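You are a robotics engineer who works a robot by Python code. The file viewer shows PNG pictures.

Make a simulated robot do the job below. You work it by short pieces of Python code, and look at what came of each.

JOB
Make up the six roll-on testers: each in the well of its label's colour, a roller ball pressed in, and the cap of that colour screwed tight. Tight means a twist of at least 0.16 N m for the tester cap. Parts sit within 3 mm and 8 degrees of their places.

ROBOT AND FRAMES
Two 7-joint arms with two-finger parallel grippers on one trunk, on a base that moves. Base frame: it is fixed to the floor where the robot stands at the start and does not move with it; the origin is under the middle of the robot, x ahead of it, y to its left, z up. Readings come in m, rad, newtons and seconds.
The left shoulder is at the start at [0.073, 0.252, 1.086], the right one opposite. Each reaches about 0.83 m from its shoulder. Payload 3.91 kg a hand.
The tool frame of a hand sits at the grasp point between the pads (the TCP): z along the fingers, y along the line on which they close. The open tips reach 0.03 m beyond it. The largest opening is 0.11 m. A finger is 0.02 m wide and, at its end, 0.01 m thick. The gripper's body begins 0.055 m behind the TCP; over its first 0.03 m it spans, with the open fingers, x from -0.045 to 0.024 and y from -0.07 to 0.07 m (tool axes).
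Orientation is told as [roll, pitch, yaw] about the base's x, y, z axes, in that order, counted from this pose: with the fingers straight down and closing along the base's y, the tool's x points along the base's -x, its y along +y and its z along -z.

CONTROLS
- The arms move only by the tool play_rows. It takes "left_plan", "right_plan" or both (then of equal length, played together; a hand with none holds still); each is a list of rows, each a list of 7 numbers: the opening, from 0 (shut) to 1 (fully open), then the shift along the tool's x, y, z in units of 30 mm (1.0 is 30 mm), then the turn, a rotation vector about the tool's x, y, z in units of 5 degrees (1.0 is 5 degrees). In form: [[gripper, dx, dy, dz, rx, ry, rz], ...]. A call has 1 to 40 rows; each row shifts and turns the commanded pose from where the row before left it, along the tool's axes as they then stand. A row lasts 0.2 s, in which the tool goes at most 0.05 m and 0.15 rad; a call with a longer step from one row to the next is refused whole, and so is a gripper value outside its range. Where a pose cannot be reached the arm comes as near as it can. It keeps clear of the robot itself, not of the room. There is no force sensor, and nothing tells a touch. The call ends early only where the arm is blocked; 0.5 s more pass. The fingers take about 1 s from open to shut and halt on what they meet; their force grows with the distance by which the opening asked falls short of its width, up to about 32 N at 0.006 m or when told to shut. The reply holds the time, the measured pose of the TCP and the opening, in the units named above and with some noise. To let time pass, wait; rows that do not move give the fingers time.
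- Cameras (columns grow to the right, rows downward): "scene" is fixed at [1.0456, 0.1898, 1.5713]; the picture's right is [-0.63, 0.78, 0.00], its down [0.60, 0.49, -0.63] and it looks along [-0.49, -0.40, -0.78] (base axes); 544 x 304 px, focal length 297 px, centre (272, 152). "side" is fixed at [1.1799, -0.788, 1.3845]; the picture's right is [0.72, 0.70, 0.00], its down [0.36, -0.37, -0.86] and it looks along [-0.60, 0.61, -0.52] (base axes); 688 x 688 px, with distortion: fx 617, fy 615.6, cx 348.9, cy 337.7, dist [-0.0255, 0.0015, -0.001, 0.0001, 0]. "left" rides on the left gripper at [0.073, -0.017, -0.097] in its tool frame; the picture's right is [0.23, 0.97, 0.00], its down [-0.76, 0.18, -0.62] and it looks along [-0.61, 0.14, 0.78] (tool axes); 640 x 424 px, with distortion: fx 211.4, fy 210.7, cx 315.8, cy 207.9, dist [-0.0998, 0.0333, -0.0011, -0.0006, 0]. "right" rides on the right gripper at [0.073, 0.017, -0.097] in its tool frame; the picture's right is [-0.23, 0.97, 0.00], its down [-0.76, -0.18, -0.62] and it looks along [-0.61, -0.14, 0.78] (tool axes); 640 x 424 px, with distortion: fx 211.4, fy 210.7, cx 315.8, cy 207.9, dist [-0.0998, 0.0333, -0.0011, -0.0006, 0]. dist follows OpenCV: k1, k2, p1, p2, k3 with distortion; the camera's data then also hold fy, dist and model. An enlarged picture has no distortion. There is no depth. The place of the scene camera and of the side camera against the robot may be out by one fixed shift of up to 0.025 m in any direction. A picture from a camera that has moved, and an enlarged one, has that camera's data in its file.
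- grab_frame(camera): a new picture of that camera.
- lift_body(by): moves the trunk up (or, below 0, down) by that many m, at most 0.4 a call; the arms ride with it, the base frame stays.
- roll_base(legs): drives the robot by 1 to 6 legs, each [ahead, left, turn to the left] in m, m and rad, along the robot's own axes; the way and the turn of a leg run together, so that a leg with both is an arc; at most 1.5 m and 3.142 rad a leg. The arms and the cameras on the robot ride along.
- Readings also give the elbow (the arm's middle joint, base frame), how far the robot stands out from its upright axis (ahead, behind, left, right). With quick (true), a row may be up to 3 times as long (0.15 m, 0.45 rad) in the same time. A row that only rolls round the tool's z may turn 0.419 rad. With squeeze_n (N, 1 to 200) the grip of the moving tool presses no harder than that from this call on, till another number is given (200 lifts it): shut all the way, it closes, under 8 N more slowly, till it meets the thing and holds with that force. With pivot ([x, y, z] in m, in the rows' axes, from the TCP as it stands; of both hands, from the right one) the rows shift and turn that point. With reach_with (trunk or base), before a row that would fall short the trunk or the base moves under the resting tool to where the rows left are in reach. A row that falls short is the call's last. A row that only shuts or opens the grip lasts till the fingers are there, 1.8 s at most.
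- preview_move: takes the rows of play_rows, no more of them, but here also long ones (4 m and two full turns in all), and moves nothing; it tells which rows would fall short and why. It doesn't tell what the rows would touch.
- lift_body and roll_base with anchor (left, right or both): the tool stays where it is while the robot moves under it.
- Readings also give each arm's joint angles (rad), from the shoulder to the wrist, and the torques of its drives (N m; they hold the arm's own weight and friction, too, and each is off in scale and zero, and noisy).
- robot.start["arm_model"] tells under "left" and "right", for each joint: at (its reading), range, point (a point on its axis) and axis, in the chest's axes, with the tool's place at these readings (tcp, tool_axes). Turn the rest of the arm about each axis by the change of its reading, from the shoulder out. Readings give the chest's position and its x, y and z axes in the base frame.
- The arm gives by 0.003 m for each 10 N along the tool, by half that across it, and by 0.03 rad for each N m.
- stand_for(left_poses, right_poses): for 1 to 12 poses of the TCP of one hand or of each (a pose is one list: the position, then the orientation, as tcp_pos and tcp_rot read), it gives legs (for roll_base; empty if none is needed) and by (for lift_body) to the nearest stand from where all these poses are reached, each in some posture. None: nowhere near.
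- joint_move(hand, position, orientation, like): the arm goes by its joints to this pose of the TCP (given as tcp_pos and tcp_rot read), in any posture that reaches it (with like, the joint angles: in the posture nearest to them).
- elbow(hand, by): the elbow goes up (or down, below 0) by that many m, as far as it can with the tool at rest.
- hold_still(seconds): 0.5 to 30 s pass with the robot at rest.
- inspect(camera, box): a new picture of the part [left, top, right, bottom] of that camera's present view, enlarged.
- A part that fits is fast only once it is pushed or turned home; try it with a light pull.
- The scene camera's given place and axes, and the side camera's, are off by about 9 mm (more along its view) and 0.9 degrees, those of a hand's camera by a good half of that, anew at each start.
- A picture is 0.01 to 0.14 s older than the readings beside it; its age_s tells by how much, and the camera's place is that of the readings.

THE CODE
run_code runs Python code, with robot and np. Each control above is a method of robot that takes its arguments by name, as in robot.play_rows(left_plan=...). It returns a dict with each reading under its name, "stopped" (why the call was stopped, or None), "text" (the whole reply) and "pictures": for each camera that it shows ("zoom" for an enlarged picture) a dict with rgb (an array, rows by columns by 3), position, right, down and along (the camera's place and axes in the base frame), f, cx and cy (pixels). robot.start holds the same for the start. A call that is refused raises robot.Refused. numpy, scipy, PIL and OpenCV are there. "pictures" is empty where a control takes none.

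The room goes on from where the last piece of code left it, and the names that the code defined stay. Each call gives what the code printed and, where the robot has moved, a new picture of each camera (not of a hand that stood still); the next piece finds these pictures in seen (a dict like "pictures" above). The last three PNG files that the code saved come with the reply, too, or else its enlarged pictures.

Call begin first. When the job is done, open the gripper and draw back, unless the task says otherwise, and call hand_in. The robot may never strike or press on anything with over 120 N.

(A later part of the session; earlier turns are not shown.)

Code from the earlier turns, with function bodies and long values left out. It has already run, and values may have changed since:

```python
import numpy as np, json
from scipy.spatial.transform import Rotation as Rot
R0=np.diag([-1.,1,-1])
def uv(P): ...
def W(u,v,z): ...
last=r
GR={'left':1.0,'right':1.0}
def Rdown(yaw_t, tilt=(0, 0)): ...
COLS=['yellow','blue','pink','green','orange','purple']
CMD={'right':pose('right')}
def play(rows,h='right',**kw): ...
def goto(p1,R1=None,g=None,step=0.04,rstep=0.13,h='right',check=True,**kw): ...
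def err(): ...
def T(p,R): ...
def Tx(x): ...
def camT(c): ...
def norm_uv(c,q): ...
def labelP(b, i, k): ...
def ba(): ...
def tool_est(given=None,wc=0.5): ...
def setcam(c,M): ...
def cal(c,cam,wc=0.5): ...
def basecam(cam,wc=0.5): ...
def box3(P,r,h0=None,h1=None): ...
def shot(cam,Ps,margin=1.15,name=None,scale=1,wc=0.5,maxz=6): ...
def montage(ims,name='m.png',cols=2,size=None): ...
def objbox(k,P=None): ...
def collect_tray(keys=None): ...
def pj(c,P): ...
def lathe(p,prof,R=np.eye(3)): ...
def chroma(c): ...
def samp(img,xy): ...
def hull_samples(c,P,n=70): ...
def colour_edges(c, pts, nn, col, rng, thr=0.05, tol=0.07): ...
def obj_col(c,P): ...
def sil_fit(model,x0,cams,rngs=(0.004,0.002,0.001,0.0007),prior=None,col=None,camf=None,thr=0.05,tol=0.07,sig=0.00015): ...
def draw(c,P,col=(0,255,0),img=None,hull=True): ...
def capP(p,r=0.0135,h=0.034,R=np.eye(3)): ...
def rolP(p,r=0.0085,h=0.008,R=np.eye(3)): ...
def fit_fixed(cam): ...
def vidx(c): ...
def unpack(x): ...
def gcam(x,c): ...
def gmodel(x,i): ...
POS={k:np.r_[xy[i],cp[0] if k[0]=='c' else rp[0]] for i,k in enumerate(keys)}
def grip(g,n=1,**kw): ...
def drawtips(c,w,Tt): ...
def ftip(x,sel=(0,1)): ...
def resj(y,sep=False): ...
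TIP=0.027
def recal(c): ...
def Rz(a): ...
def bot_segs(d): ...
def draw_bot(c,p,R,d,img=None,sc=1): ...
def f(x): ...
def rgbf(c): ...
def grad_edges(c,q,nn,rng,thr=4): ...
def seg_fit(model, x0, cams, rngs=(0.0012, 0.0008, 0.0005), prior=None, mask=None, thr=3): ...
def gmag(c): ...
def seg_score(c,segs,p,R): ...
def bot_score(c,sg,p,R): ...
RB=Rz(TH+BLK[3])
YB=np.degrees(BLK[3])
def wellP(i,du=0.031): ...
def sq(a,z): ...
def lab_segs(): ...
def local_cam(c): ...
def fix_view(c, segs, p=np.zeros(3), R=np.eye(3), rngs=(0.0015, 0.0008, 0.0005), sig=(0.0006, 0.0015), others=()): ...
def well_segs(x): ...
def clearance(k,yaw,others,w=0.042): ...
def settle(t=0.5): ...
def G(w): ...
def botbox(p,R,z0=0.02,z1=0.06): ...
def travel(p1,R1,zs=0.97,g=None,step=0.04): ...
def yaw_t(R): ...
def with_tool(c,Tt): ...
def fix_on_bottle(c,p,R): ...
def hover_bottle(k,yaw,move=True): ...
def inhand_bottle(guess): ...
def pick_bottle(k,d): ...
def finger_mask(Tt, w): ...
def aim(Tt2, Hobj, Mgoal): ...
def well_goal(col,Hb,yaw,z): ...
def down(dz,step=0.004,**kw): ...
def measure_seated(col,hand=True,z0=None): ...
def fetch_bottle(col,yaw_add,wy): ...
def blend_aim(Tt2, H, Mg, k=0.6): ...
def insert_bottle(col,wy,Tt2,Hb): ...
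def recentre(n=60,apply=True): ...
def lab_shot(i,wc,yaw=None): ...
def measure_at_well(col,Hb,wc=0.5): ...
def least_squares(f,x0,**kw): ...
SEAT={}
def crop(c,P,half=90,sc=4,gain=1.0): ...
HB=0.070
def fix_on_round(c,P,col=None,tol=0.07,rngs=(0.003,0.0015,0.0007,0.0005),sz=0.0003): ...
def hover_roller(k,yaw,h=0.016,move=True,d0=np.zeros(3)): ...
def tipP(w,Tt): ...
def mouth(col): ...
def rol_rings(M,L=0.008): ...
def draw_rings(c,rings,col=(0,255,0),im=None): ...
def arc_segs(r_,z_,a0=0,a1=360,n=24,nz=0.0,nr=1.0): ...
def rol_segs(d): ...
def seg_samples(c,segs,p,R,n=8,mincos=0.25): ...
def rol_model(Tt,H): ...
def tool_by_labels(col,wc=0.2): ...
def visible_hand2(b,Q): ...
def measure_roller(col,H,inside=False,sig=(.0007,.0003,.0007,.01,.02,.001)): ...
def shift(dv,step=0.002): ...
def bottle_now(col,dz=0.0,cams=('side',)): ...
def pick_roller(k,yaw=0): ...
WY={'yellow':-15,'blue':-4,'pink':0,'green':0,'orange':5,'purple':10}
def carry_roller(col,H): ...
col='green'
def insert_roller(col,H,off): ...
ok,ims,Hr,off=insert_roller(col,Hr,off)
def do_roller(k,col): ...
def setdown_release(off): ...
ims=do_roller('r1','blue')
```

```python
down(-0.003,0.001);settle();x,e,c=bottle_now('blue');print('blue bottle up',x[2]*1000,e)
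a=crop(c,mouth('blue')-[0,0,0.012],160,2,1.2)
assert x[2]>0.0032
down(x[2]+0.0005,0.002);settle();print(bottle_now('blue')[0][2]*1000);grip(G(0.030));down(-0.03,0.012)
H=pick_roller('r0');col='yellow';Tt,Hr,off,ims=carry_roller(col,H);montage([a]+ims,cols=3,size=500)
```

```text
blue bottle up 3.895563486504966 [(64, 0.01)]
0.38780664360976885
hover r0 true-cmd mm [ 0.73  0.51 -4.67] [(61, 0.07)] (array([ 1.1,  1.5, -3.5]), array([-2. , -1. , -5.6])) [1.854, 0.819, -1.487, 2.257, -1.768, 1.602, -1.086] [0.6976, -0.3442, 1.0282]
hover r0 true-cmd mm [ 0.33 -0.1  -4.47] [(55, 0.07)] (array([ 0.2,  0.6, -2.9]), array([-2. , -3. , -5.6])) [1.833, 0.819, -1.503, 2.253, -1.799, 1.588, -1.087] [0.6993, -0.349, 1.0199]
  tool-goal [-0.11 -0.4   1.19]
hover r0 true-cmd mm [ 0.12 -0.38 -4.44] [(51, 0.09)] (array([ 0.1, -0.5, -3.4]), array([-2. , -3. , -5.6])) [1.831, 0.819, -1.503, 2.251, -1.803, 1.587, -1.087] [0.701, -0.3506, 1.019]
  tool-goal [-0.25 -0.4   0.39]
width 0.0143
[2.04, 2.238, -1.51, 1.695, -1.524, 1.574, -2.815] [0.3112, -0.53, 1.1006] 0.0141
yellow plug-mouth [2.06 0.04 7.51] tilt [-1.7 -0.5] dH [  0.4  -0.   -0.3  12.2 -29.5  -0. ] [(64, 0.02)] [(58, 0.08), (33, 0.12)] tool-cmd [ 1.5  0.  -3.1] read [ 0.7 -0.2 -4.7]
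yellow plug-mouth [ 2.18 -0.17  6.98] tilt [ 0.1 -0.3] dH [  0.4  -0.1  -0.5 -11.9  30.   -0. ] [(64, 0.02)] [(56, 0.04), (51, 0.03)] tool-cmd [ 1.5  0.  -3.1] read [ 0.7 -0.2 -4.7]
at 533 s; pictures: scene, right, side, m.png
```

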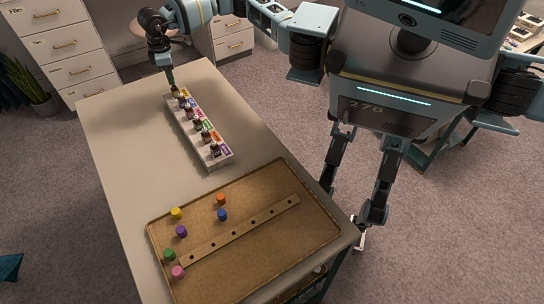

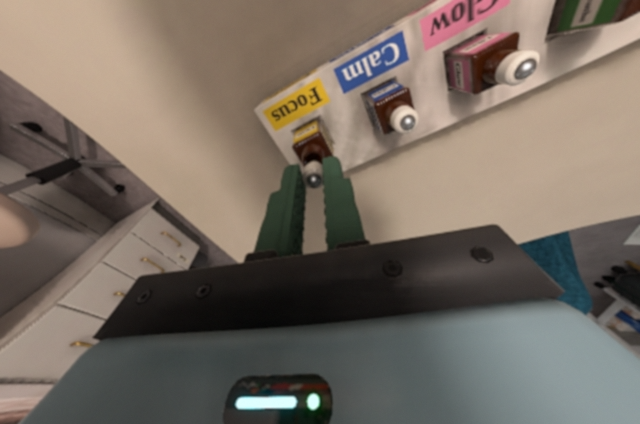

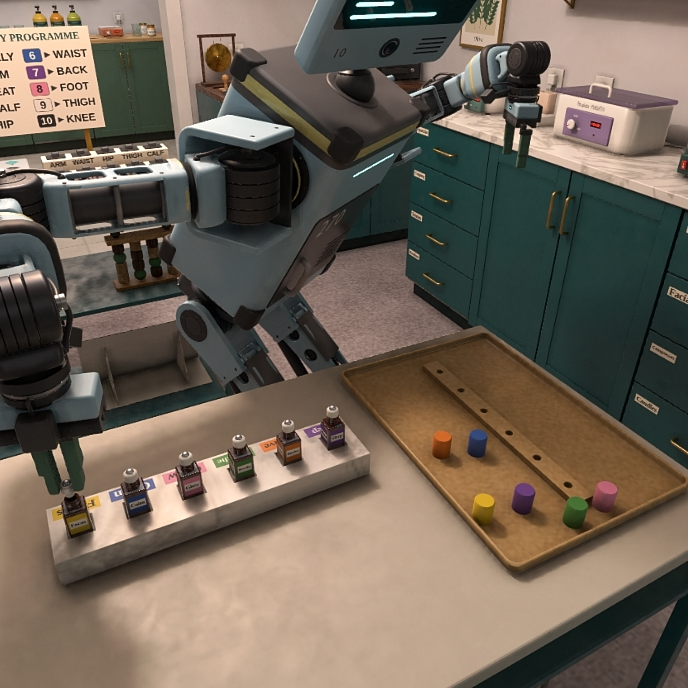

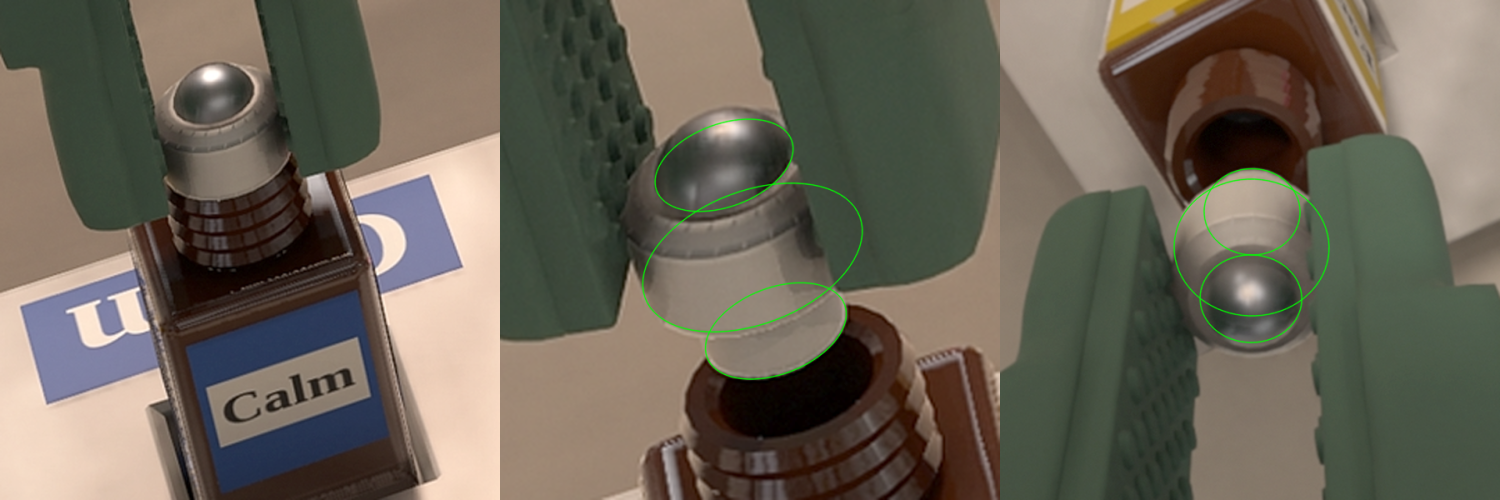

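```python
import inspect as _i
def insert_roller(col,H,off):
    m=mouth(col)
    for it in range(6):
        shift(-RB@((off-[0,0,0.002])*[0.7,0.7,0.9]));settle();Tt,H,off,ims=measure_roller(col,H)
        if np.hypot(*off[:2])<0.0007 and off[2]<0.0035: break
    else: raise RuntimeError('not aligned')
    down(off[2]+0.003,0.001);settle();Tt,H,off,ims=measure_roller(col,H,inside=True)
    assert off[2]<-0.0012 and abs((Tt@H)[2,2])>0.995,'caught'
    down(off[2]+0.007,0.001);settle();Tt,H,off,ims=measure_roller(col,H,inside=True);t0=np.array(last['right_joint torques'])
    assert off[2]<-0.005
    down(off[2]+0.007+0.0085,0.001);settle(0.8);Tt,H,off,ims=measure_roller(col,H,inside=True);print('   dtorque',np.array(last['right_joint torques'])-t0)
    pressed=crop(shot('side',box3(m,0.015)),m,80,4,1.3)
    z0=Tt[2,3];shift(np.array([0,0,z0+0.004+0.004-CMD['right'][0][2]]),step=0.002);settle()
    Tt,H,off,ims=measure_roller(col,H,inside=True)
    x,e,c=bottle_now(col);print('pull test: roller up',round(off[2]*1000+7,1),'bottle up',round(x[2]*1000,1),e)
    pulled=crop(c,m-[0,0,0.012],160,2,1.2)
    ok=off[2]+0.007>0.002 and x[2]>off[2]+0.007-0.0015
    if ok: setdown_release(off)
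    else: print('NOT FAST?')
    return ok,[pressed,pulled],H,off
ok,ims,Hr,off=insert_roller(col,Hr,off);montage(ims)
```

```text
yellow plug-mouth [0.36 0.08 1.89] tilt [ 0.1 -0.2] dH [ 0.   0.  -0.  -1.2  0.1 -0. ] [(64, 0.02)] [(58, 0.04), (50, 0.04)] tool-cmd [ 1.2  0.1 -3.7] read [ 0.6  0.3 -3.9]
yellow plug-mouth [-1.16  0.68 -3.07] tilt [ 2.  -0.9] dH [-0.4  0.1 -0.   4.2 34.7 -0. ] [(64, 0.02)] [(46, 0.04), (32, 0.07)] tool-cmd [ 0.3  0.5 -3.7] read [ 0.1  0.9 -4. ]
yellow plug-mouth [-0.29  0.47 -7.25] tilt [ 2.3 -1.1] dH [ 0.1 -0.  -0.2  1.2  7.   0. ] [(64, 0.02)] [(45, 0.03), (32, 0.12)] tool-cmd [ 1.2  0.3 -3.7] read [ 0.3  1.5 -4.7]
yellow plug-mouth [ 1.72  0.05 -9.06] tilt [-5.   1.1] dH [   1.2   -0.4   -0.1    0.  -125.7   -0. ] [(64, 0.03)] [(39, 0.11), (33, 0.14)] tool-cmd [0.8 1.  2.8] read [-0.6  1.4  2.4]
   dtorque [-0.54 -1.56 -4.66  1.03  0.4   0.1  -0.02]
yellow plug-mouth [ 2.02 -0.33 -5.07] tilt [-5.  1.] dH [ 0.2  0.  -0.3 -0.2 -6.7 -0. ] [(64, 0.02)] [(42, 0.11), (34, 0.11)] tool-cmd [ 1.1  0.5 -3.7] read [-0.   1.4 -3.9]
pull test: roller up 1.9 bottle up 3.3 [(64, 0.01)]
NOT FAST?
at 545 s; pictures: scene, right, side, m.png
```

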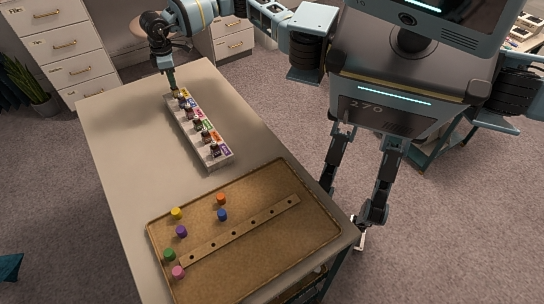

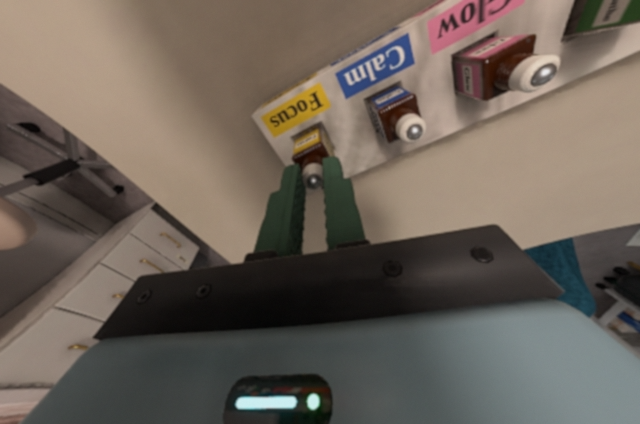

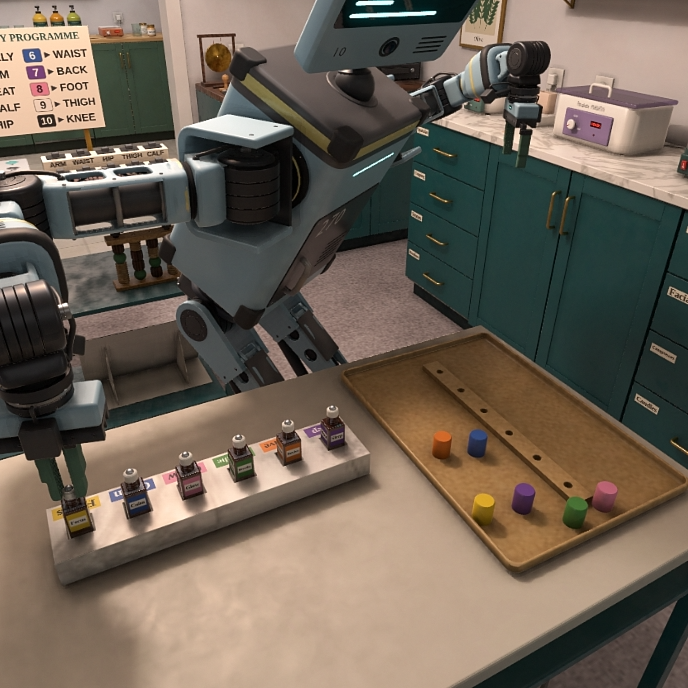

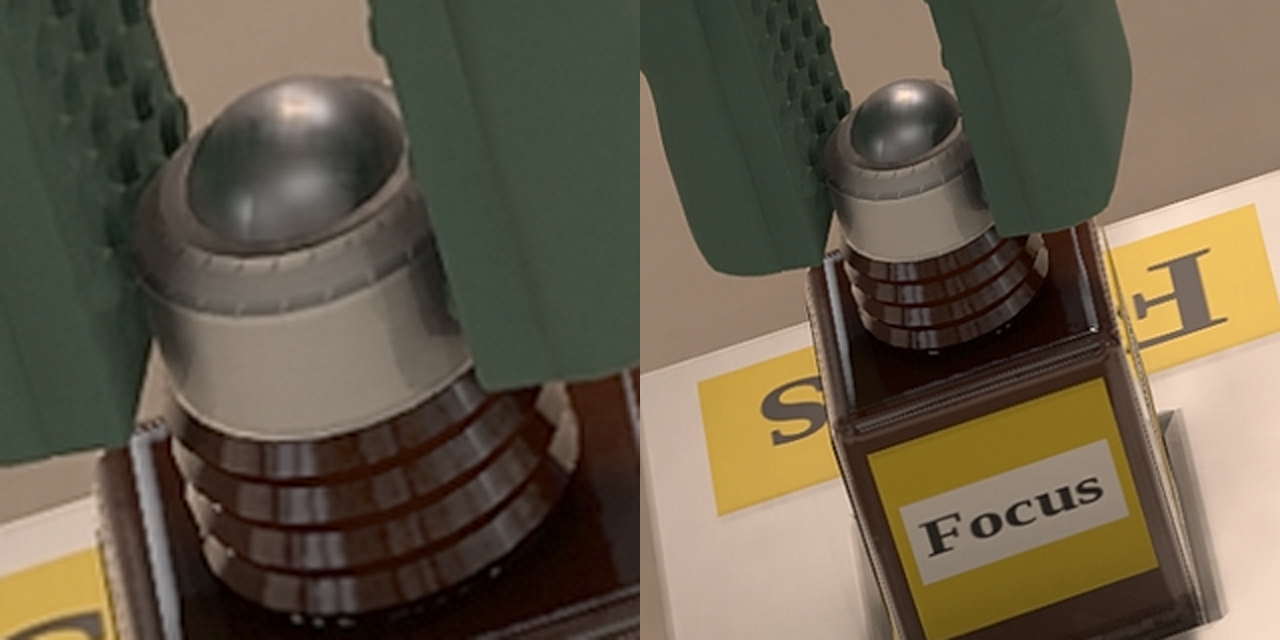

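```python
down(0.0033+0.0006,0.002);settle();print(bottle_now('yellow')[0][2]*1000);grip(G(0.030));down(-0.03,0.012)
def inspect_all(extra=None):
    ims=[]
    for col in COLS:
        SEAT[col],im=measure_seated(col);m=mouth(col);c=shot('side',box3(m,0.015));d=crop(c,m-[0,0,0.003],150,1.6,1.2);ims.append(d['rgb'] if extra is None else extra(d,col))
    return ims
travel(W(0.72,-0.52,1.0),Rdown(-60));settle()
def rr(d,col):
    M=SEAT[col];return draw(d,lathe(M[:3,3],[(0.0048,HB+0.0011+0.00904)],M[:3,:3]))
montage(inspect_all(rr),cols=3)
```

```text
-0.46625060466970686
yellow seated [0.29 0.27 0.11] [ 0.05  0.14 -0.1 ] [(64, 0.02), (61, 0.04)] mouth off [ 0.46  0.21 46.41]
blue seated [-0.12 -0.01  0.16] [-0.21  0.11  0.07] [(64, 0.03), (64, 0.05)] mouth off [ 0.01  0.25 46.46]
pink seated [ 0.41 -0.78  0.08] [-0.11  0.13  0.55] [(64, 0.02), (64, 0.05)] mouth off [ 0.57 -0.65 46.38]
green seated [-0.5   0.32  0.1 ] [-0.21  0.12  0.76] [(64, 0.02), (61, 0.05)] mouth off [-0.35  0.57 46.4 ]
orange seated [0.   0.65 0.12] [-0.    0.15  0.11] [(125, 0.03), (64, 0.04)] mouth off [ 0.18  0.66 46.42]
purple seated [-0.75 -0.49  0.11] [0.09 0.27 0.32] [(124, 0.03), (63, 0.05)] mouth off [-0.41 -0.59 46.4 ]
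at 552 s; pictures: scene, right, side, m.png
```

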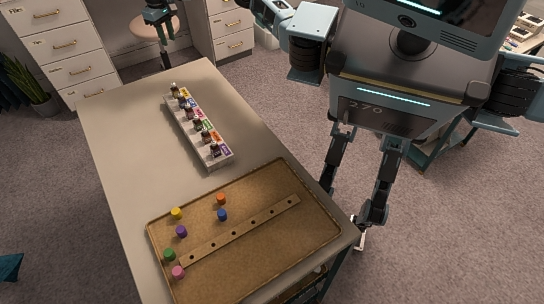

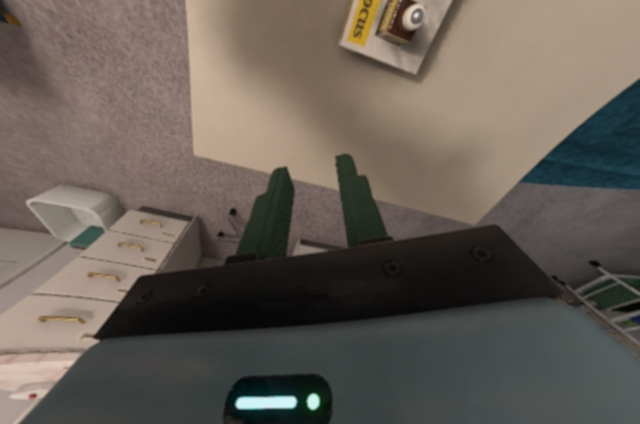

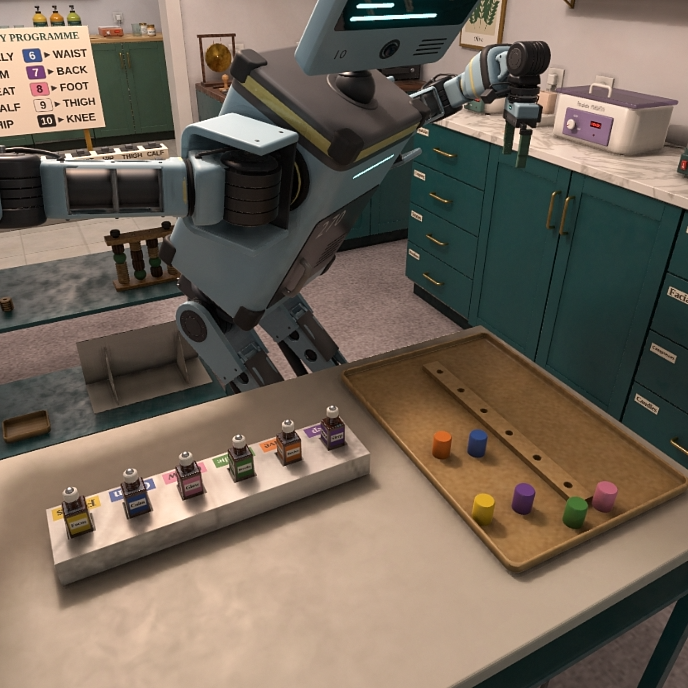

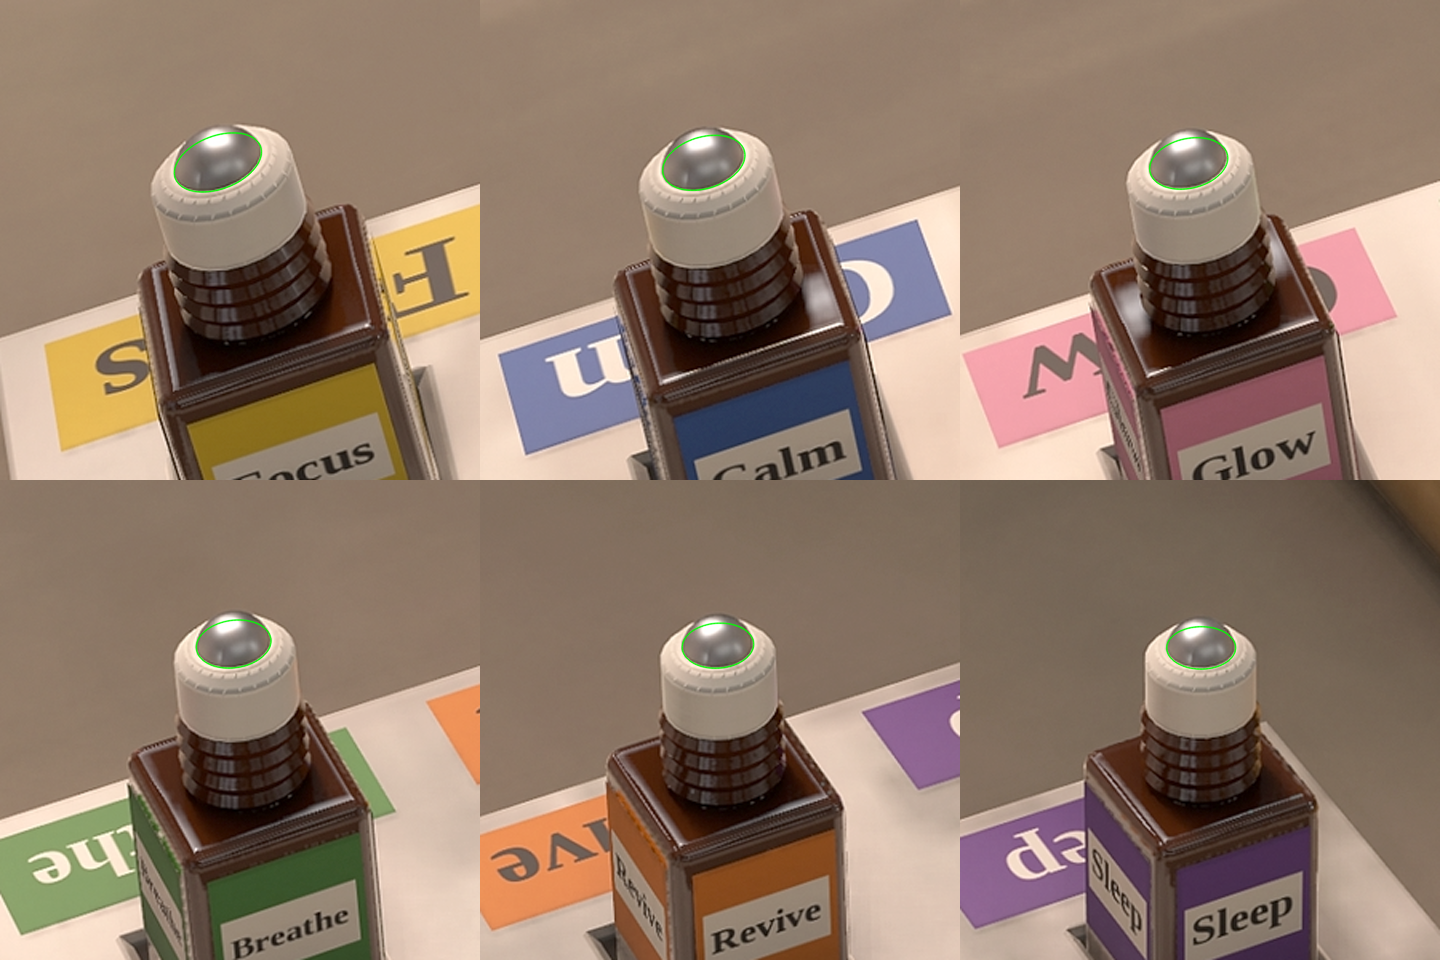

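```python
recentre(40)
RC,HC=0.0127,0.0311;GC=0.018   # tips this far below the cap's top
def cap_col(c,P):
    return obj_col(c,P)
def hover_cap(k,yaw,move=True):
    p=POS[k]
    if move: travel(p+[0,0,TIP+0.010],Rdown(yaw),g=G(0.042),zs=0.96);settle()
    P=capP(p,RC,HC);c=shot('right',box3(p,0.016,-0.033,0.004),wc=0.3);c2,x,e=fix_on_round(c,P,None,tol=0.1,sz=0.0006)
    d=c2['tool'][:3,3]-CMD['right'][0];print('hover',k,'true-cmd mm',np.round(uv(d)*1000,2),e,err()[0],last['right_elbow'])
    return c2,d,draw(c2,P)
def pick_cap(k,yaw,sq=12):
    c2,d,im=hover_cap(k,yaw);goal=POS[k]+[0,0,TIP-GC]
    assert np.abs(d).max()<0.006
    goto(goal+[0,0,0.001]-d*[.6,.6,.8],step=0.007);settle()
    for it in range(5):
        c2,d2,im=hover_cap(k,yaw,move=False);o=c2['tool'][:3,3]-goal;print('  tool-goal',np.round(uv(o)*1000,2))
        if np.abs(o[:2]).max()<0.0007 and abs(o[2])<0.002: break
        assert np.abs(o).max()<0.006
        shift(-o*0.7);settle()
    Rt=c2['tool'][:3,:3];H=T([-(o@Rt[:,0]),0,TIP-GC+o[2]],R0.copy())   # cap frame: origin at its top
    w=grip(0,squeeze_n=sq);w=grip(0,2);print('width',w)
    assert 0.022<w<0.027
    down(-0.025,0.006)
    return H,im
def measure_cap(col,H,fixed=('side',),sig=(.0007,.0002,.001,.004,.012,.001),Tt=None):
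    el=None
    if Tt is None: Tt,el=tool_by_labels(col)
    M=Tt@H;bx=box3(M[:3,3],0.016,-0.036,0.004)
    cs=[with_tool(shot('right',bx,wc=0.2),Tt)]+[shot(c,bx) for c in fixed]
    x,e=cap_fit(lambda x:Tt@H@Tx(x),cs,np.array(sig),Tt)
    H2=H@Tx(x);M=Tt@H2;S_=SEAT[col];bot=M[:3,3]-M[:3,2]*HC;off=RB.T@(bot-S_[:3,3]-S_[:3,2]*HB)
    print(col,'cap bottom-mouth',np.round(off*1000,2),'tilt',np.round(np.degrees(RB.T@M[:3,2])[:2],1),'dH',np.round(x*1000,1),el,e,'tool-cmd',np.round(uv(Tt[:3,3]-CMD['right'][0])*1000,1))
    P=capP(M[:3,3],RC,HC,M[:3,:3]);ims=[]
    for c in cs:
        d=crop(c,M[:3,3]-[0,0,0.022],*{'right':(210,1.4),'side':(147,2),'scene':(73,4)}[c['cam']]);ims.append(draw(d,P))
    return Tt,H2,off,ims
def cap_fit(Mf,cs,sig,Tt=None,rngs=(0.0015,0.0008,0.0005)):
    x=np.zeros(6);msk=finger_mask(Tt,last['right_grip_width']) if Tt is not None else None
    def Pf(x): M=Mf(x);return capP(M[:3,3],RC,HC,M[:3,:3])
    for rg in rngs:
        D_=[];P=Pf(x);M=Mf(x)
        for c in cs:
            dist=(P.mean(0)-c['position'])@c['along'];ia,ib,f,p_,nn=hull_samples(c,P,90)
            v=c['position']-M[:3,3];v-=M[:3,2]*(v@M[:3,2]);v/=np.linalg.norm(v)
            q=pj(c,np.array([M[:3,3]+v*RC-M[:3,2]*t for t in np.linspace(0.018,0.028,12)]+[M[:3,3]+v*t for t in np.linspace(-.003,.009,6)]));cl_=np.median(samp(chroma(c),q),0)
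            o=colour_edges(c,p_,nn,cl_,rg*c['f']/dist,0.05,0.09);ok=~np.isnan(o)
            if msk:
                ok&=msk(c,p_)
                if c['cam']=='right':
                    Pl=(P[ia]*(1-f[:,None])+P[ib]*f[:,None]-Tt[:3,3])@Tt[:3,:3];ok&=np.abs(Pl[:,1])<0.0105
            D_.append((c,ia[ok],ib[ok],f[ok],p_[ok]+nn[ok]*o[ok,None],nn[ok],dist/c['f']))
        def res(x,sep=False):
            P=Pf(x);r=[((pj(c,P[ia]*(1-f[:,None])+P[ib]*f[:,None])-e)*nn).sum(1)*s for c,ia,ib,f,e,nn,s in D_]
            return r if sep else np.r_[np.concatenate(r)/max(0.00015,rg/5),2*x/sig]
        x=least_squares(res,x,loss='soft_l1',x_scale=1e-3).x
    return x,[(len(r),round(float(np.median(np.abs(r)))*1000,2) if len(r) else None) for r in res(x,True)]
CY={'purple':40,'orange':28,'green':16,'pink':4,'blue':-8,'yellow':-18}
def carry_cap(col,H):
    Tn=T(mouth(col)+[0,0,HC+0.022],Rdown(CY[col]+YB)@R0)@np.linalg.inv(H)
    travel(Tn[:3,3],Tn[:3,:3],zs=0.975);settle();print(last['right_joint angles'],last['right_elbow'],last['right_grip_width'])
    return measure_cap(col,H,('side','scene'))
col='orange';Hc,im=pick_cap('c_'+col,-90)
Tt,Hc,off,ims=carry_cap(col,Hc);montage([im]+ims)
```

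```text
recentre 40 [ 0.44  0.54 -3.32] [ 1.75 -1.35  0.31] [0.7877 1.089  2.9094 1.2905 1.0644 1.2449]
hover c_orange true-cmd mm [-0.59  0.29  0.71] [(54, 0.08)] [ 0.7  0.2 -0. ] [0.6278, -0.451, 1.0392]
hover c_orange true-cmd mm [-1.4   0.83  0.09] [(46, 0.07)] [-1.3  1.5 -0.9] [0.6237, -0.4525, 1.0298]
  tool-goal [-1.05  0.65  0.53]
hover c_orange true-cmd mm [-1.27  0.43  0.18] [(44, 0.08)] [-0.3  1.2 -0.6] [0.6257, -0.4507, 1.0295]
  tool-goal [-0.18 -0.2   0.25]
width 0.0248
[1.829, 1.923, -1.239, 2.258, -1.452, 1.566, -2.672] [0.4215, -0.5396, 1.1162] 0.0248
orange cap bottom-mouth [-0.5   0.32 21.65] tilt [-0.   0.2] dH [ 0.3 -0.  -0.2 -3.3 -0.5 -0. ] [(96, 0.05)] [(34, 0.05), (50, 0.12), (50, 0.12)] tool-cmd [-0.8  0.3 -0.2]
at 575 s; pictures: scene, right, side, m.png
```

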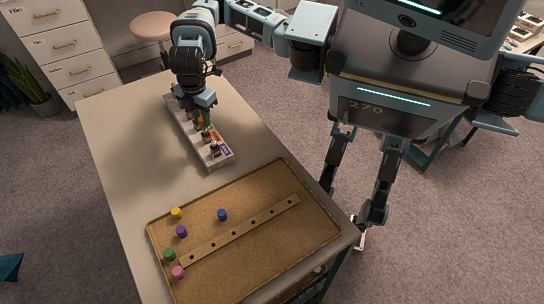

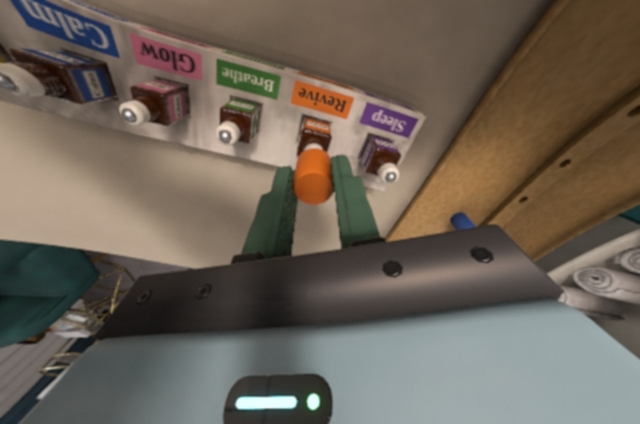

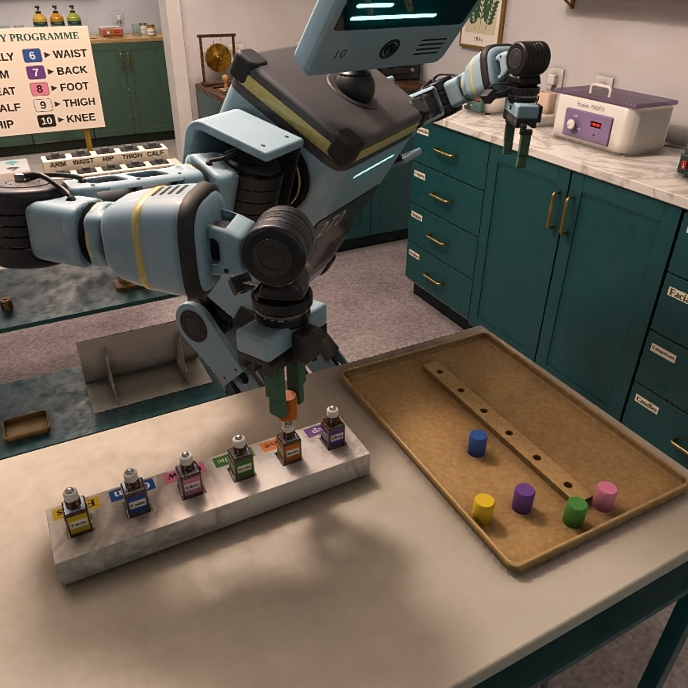

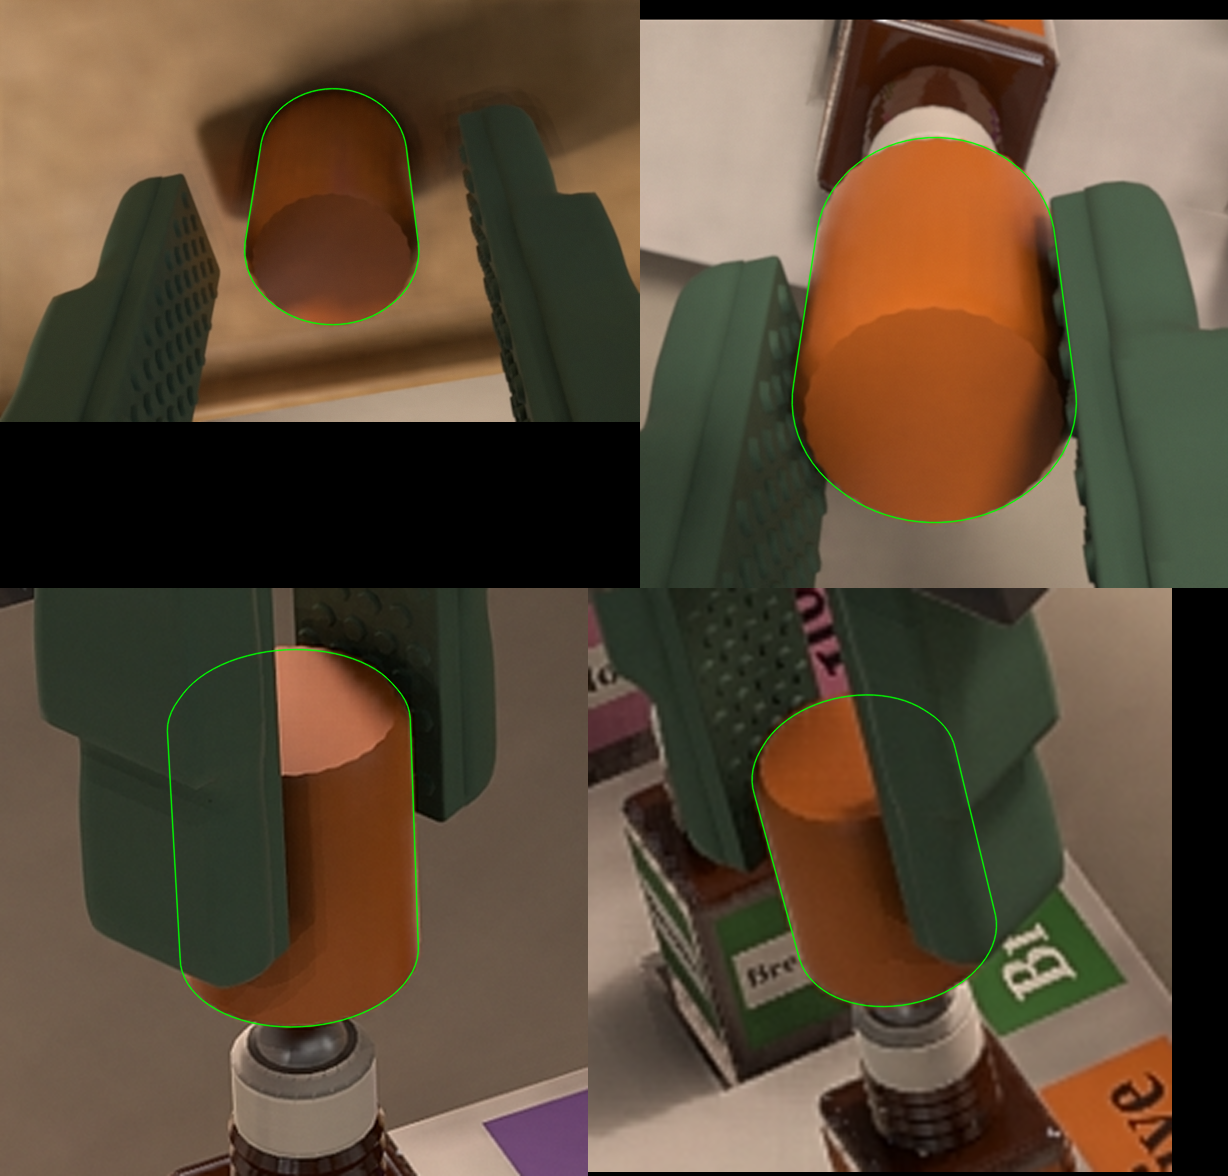

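```python
def tq(n=3):
    v=[last['right_joint torques']]
    for _ in range(n): settle();v.append(last['right_joint torques'])
    return np.array(v)
def turn(deg,H=None,dz=0.0,rate=15,g=None,**kw):
    # clockwise from above for deg>0, about the held cap's axis; dz is the way down
    p,R=CMD['right'];n=max(1,int(np.ceil(abs(deg)/rate)));a=np.zeros(3) if H is None else np.r_[H[:2,3],0];ax=p+R@a;rows=[];g=GR['right'] if g is None else g
    for i in range(n):
        Rn=Rz(-np.radians(deg)/n)@R;ax=ax-[0,0,dz/n];pn=ax-Rn@a
        rows.append([float(g),*map(float,R.T@(pn-p)/0.03),*map(float,Rot.from_matrix(R.T@Rn).as_rotvec()/np.radians(5))]);p,R=pn,Rn
    return play(rows,**kw)
print(tq()[:,6])
turn(15);print(tq()[:,6],last['right_joint angles']);turn(15);print(tq()[:,6],last['right_joint angles']);turn(-30);print(tq()[:,6],last['right_joint angles'])
Tt,Hc,off,ims=measure_cap(col,Hc)
shift(-RB@((off-[0,0,0.012])*[0.6,0.6,1]),step=0.004);settle();Tt,Hc,off,ims=measure_cap(col,Hc)
shift(-RB@((off-[0,0,0.002])*[0.6,0.6,1]),step=0.003);settle();Tt,Hc,off,ims=measure_cap(col,Hc);print(last['right_joint torques'])
montage(ims)
```

```text
[-0.07 -0.14  0.01 -0.08]
[-0.11 -0.1  -0.05 -0.09] [1.843, 1.923, -1.248, 2.26, -1.454, 1.569, -2.414]
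[-0.11 -0.08 -0.1  -0.08] [1.82, 1.927, -1.23, 2.26, -1.45, 1.56, -2.154]
[-0.09 -0.05 -0.05 -0.08] [1.822, 1.927, -1.225, 2.258, -1.445, 1.564, -2.676]
orange cap bottom-mouth [-0.12  0.55 21.11] tilt [-0.2  0.1] dH [-0.1  0.2  0.  -1.4 -2.2 -0. ] [(96, 0.05)] [(32, 0.07), (49, 0.1)] tool-cmd [-0.4  0.3 -0.7]
orange cap bottom-mouth [-0.98 -0.26 12.67] tilt [0.  0.3] dH [ 0.1 -0.1 -0.1 -2.2  4.9 -0. ] [(96, 0.04)] [(31, 0.06), (49, 0.11)] tool-cmd [-1.3 -0.   0. ]
orange cap bottom-mouth [-0.25  0.61  1.54] tilt [0.1 0.4] dH [ 0.1  0.1 -0.1 -1.1  2.1 -0. ] [(96, 0.05)] [(30, 0.05), (47, 0.08)] tool-cmd [-1.2  0.7 -0.3]
[1.86, 4.64, 6.52, -0.14, 0.04, 0.02, -0.06]
at 588 s; pictures: scene, right, side, m.png
```

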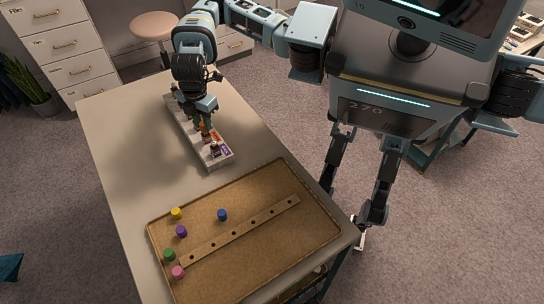

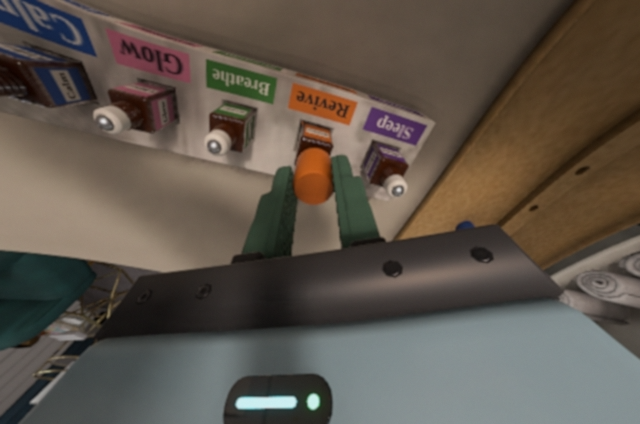

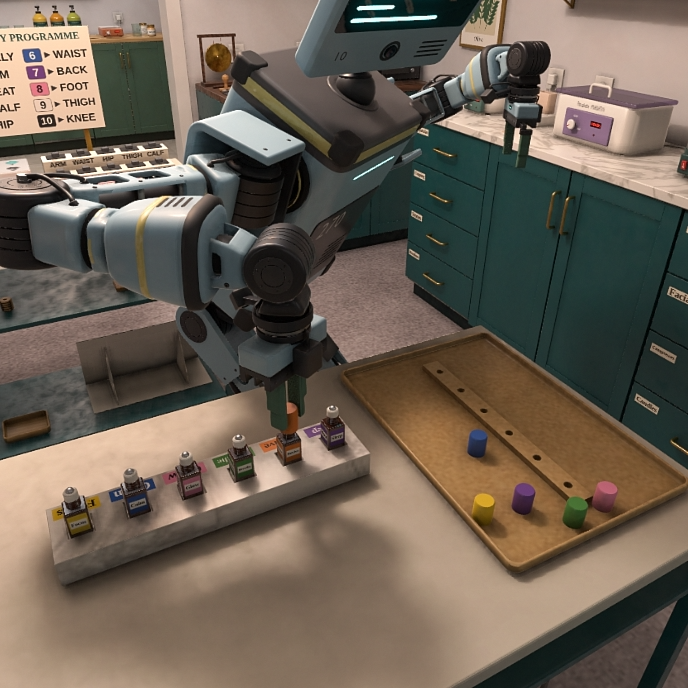

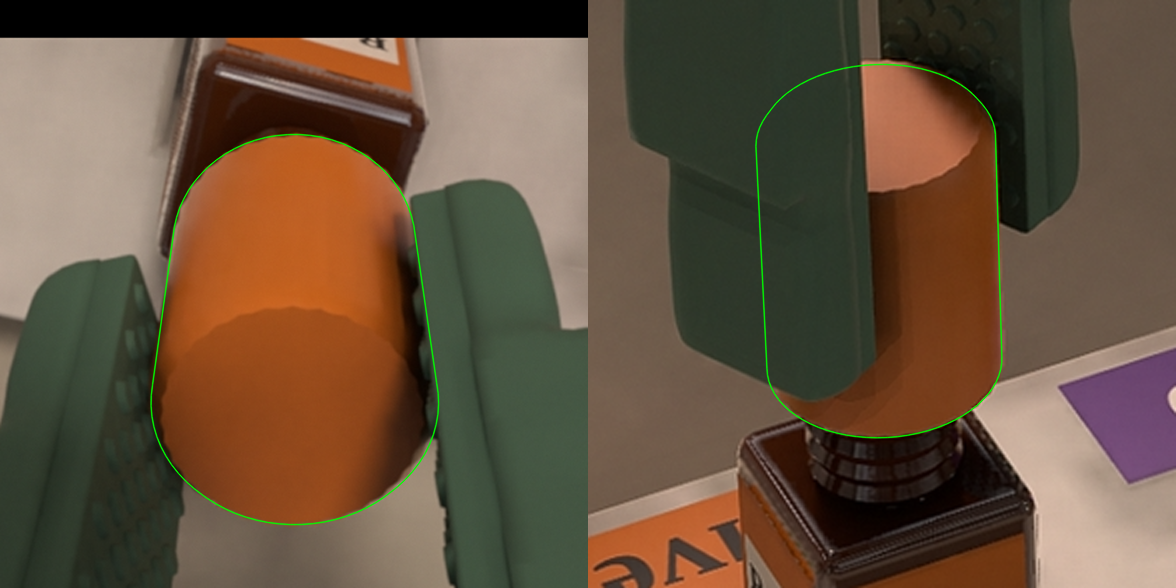

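```python
zprev=off[2]
for it in range(7):
    shift(-RB@(off*[0.4,0.4,0])-[0,0,0.002],step=0.001);settle();Tt,Hc,off,ims=measure_cap(col,Hc);print('   ',last['right_joint torques'])
    if zprev-off[2]<0.0007 and Tt[2,3]-CMD['right'][0][2]>0.001: break
    zprev=off[2]
montage(ims)
```

```text
orange cap bottom-mouth [ 0.52  0.   -0.09] tilt [-0.   0.4] dH [-0.1  0.   0.1 -0.7 -1.7 -0. ] [(96, 0.04)] [(33, 0.07), (48, 0.06)] tool-cmd [-0.5  0.3 -0. ]
    [1.59, 4.46, 6.53, -0.41, 0.06, -0.03, -0.05]
orange cap bottom-mouth [ 0.48 -0.24 -2.54] tilt [0.2 0.6] dH [ 0.1 -0.  -0.  -0.2  2.3 -0. ] [(96, 0.04)] [(31, 0.04), (48, 0.08)] tool-cmd [-0.3  0.2 -0.5]
    [1.62, 4.62, 6.88, -0.22, 0.1, 0.1, -0.07]
orange cap bottom-mouth [ 0.01 -0.15 -2.7 ] tilt [0.  0.5] dH [-0.   0.  -0.1 -0.4 -3.3 -0. ] [(96, 0.04)] [(31, 0.05), (48, 0.08)] tool-cmd [-0.6  0.1  1.4]
    [1.13, 4.49, 5.92, -0.19, 0.18, 0.01, -0.07]
at 595 s; pictures: scene, right, side, m.png
```

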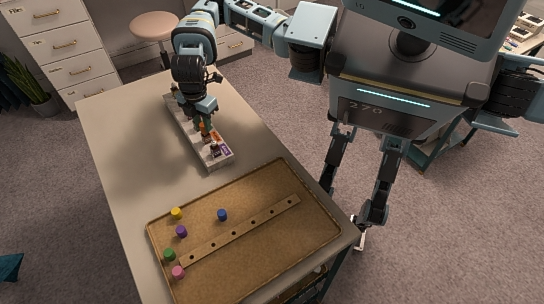

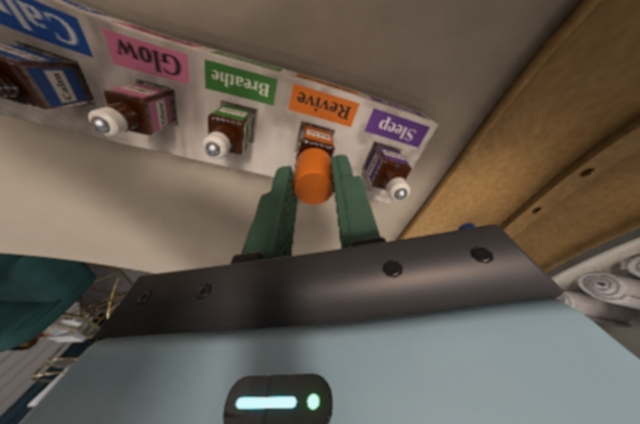

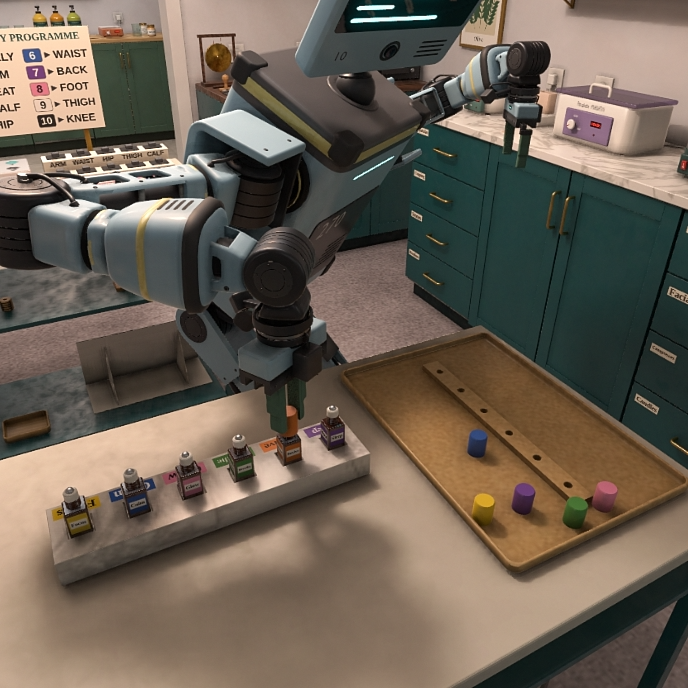

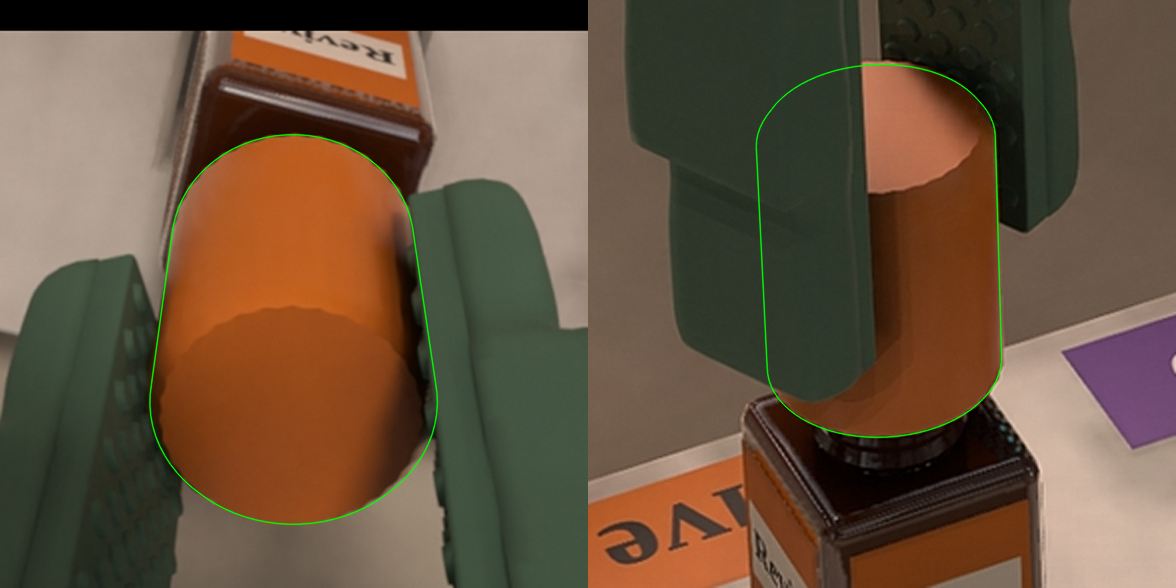

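```python
seq=[]
for it in range(4):
    turn(45,Hc,dz=0.0004);t=tq(2)[:,6]
    Tt,Hc,off,ims=measure_cap(col,Hc,('side','scene'));print('   turned',45*(it+1),'tq',t,last['right_joint angles'],last['right_joint torques']);seq.append(ims[1])
    if abs(t.mean()+0.08)>0.12: break
montage(seq,size=450)
```

```text
orange cap bottom-mouth [-0.01 -0.28 -3.07] tilt [-0.4  0.5] dH [ -0.2   0.    0.    0.7 -12.4   0. ] [(96, 0.04)] [(38, 0.09), (50, 0.12), (11, 2.53)] tool-cmd [-0.7 -0.1  1.5]
   turned 45 tq [-0.03 -0.09 -0.06] [1.765, 1.932, -1.272, 2.264, -1.494, 1.471, -1.887] [1.39, 4.7, 5.69, 0.08, 0.1, -0.24, -0.06]
orange cap bottom-mouth [ 0.07  0.16 -3.3 ] tilt [-0.5  0.3] dH [-0.  -0.4  0.  10.9  2.3  0. ] [(32, 0.01)] [(39, 0.11), (50, 0.13), (51, 0.18)] tool-cmd [-0.3  0.4  1.6]
   turned 90 tq [-0.08 -0.08 -0.04] [1.761, 1.934, -1.258, 2.267, -1.489, 1.473, -1.105] [1.55, 5.44, 5.98, 0.06, 0.21, -0.1, -0.04]
orange cap bottom-mouth [ 0.12 -0.41 -3.7 ] tilt [-0.3 -0.5] dH [ 0.4  0.3  0.2 -0.8 14.4 -0. ] [(49, 0.03)] [(37, 0.07), (0, None), (62, 0.3)] tool-cmd [-0.3 -0.1  1.4]
   turned 135 tq [-0.01 -0.09 -0.08] [1.756, 1.932, -1.276, 2.264, -1.499, 1.461, -0.323] [1.79, 4.74, 6.56, -0.17, 0.09, -0.01, -0.08]
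orange cap bottom-mouth [ 0.17 -0.59 -3.98] tilt [0.2 0.2] dH [ -0.4   0.    0.    0.8 -12.8  -0. ] [(51, 0.07)] [(16, 0.08), (48, 0.08), (48, 0.13)] tool-cmd [-0.3 -0.   1.5]
   turned 180 tq [-0.04 -0.05 -0.03] [1.728, 1.934, -1.253, 2.262, -1.492, 1.452, 0.463] [1.44, 5.51, 5.74, 0.06, 0.08, -0.09, -0.03]
at 603 s; pictures: scene, right, side, m.png
```

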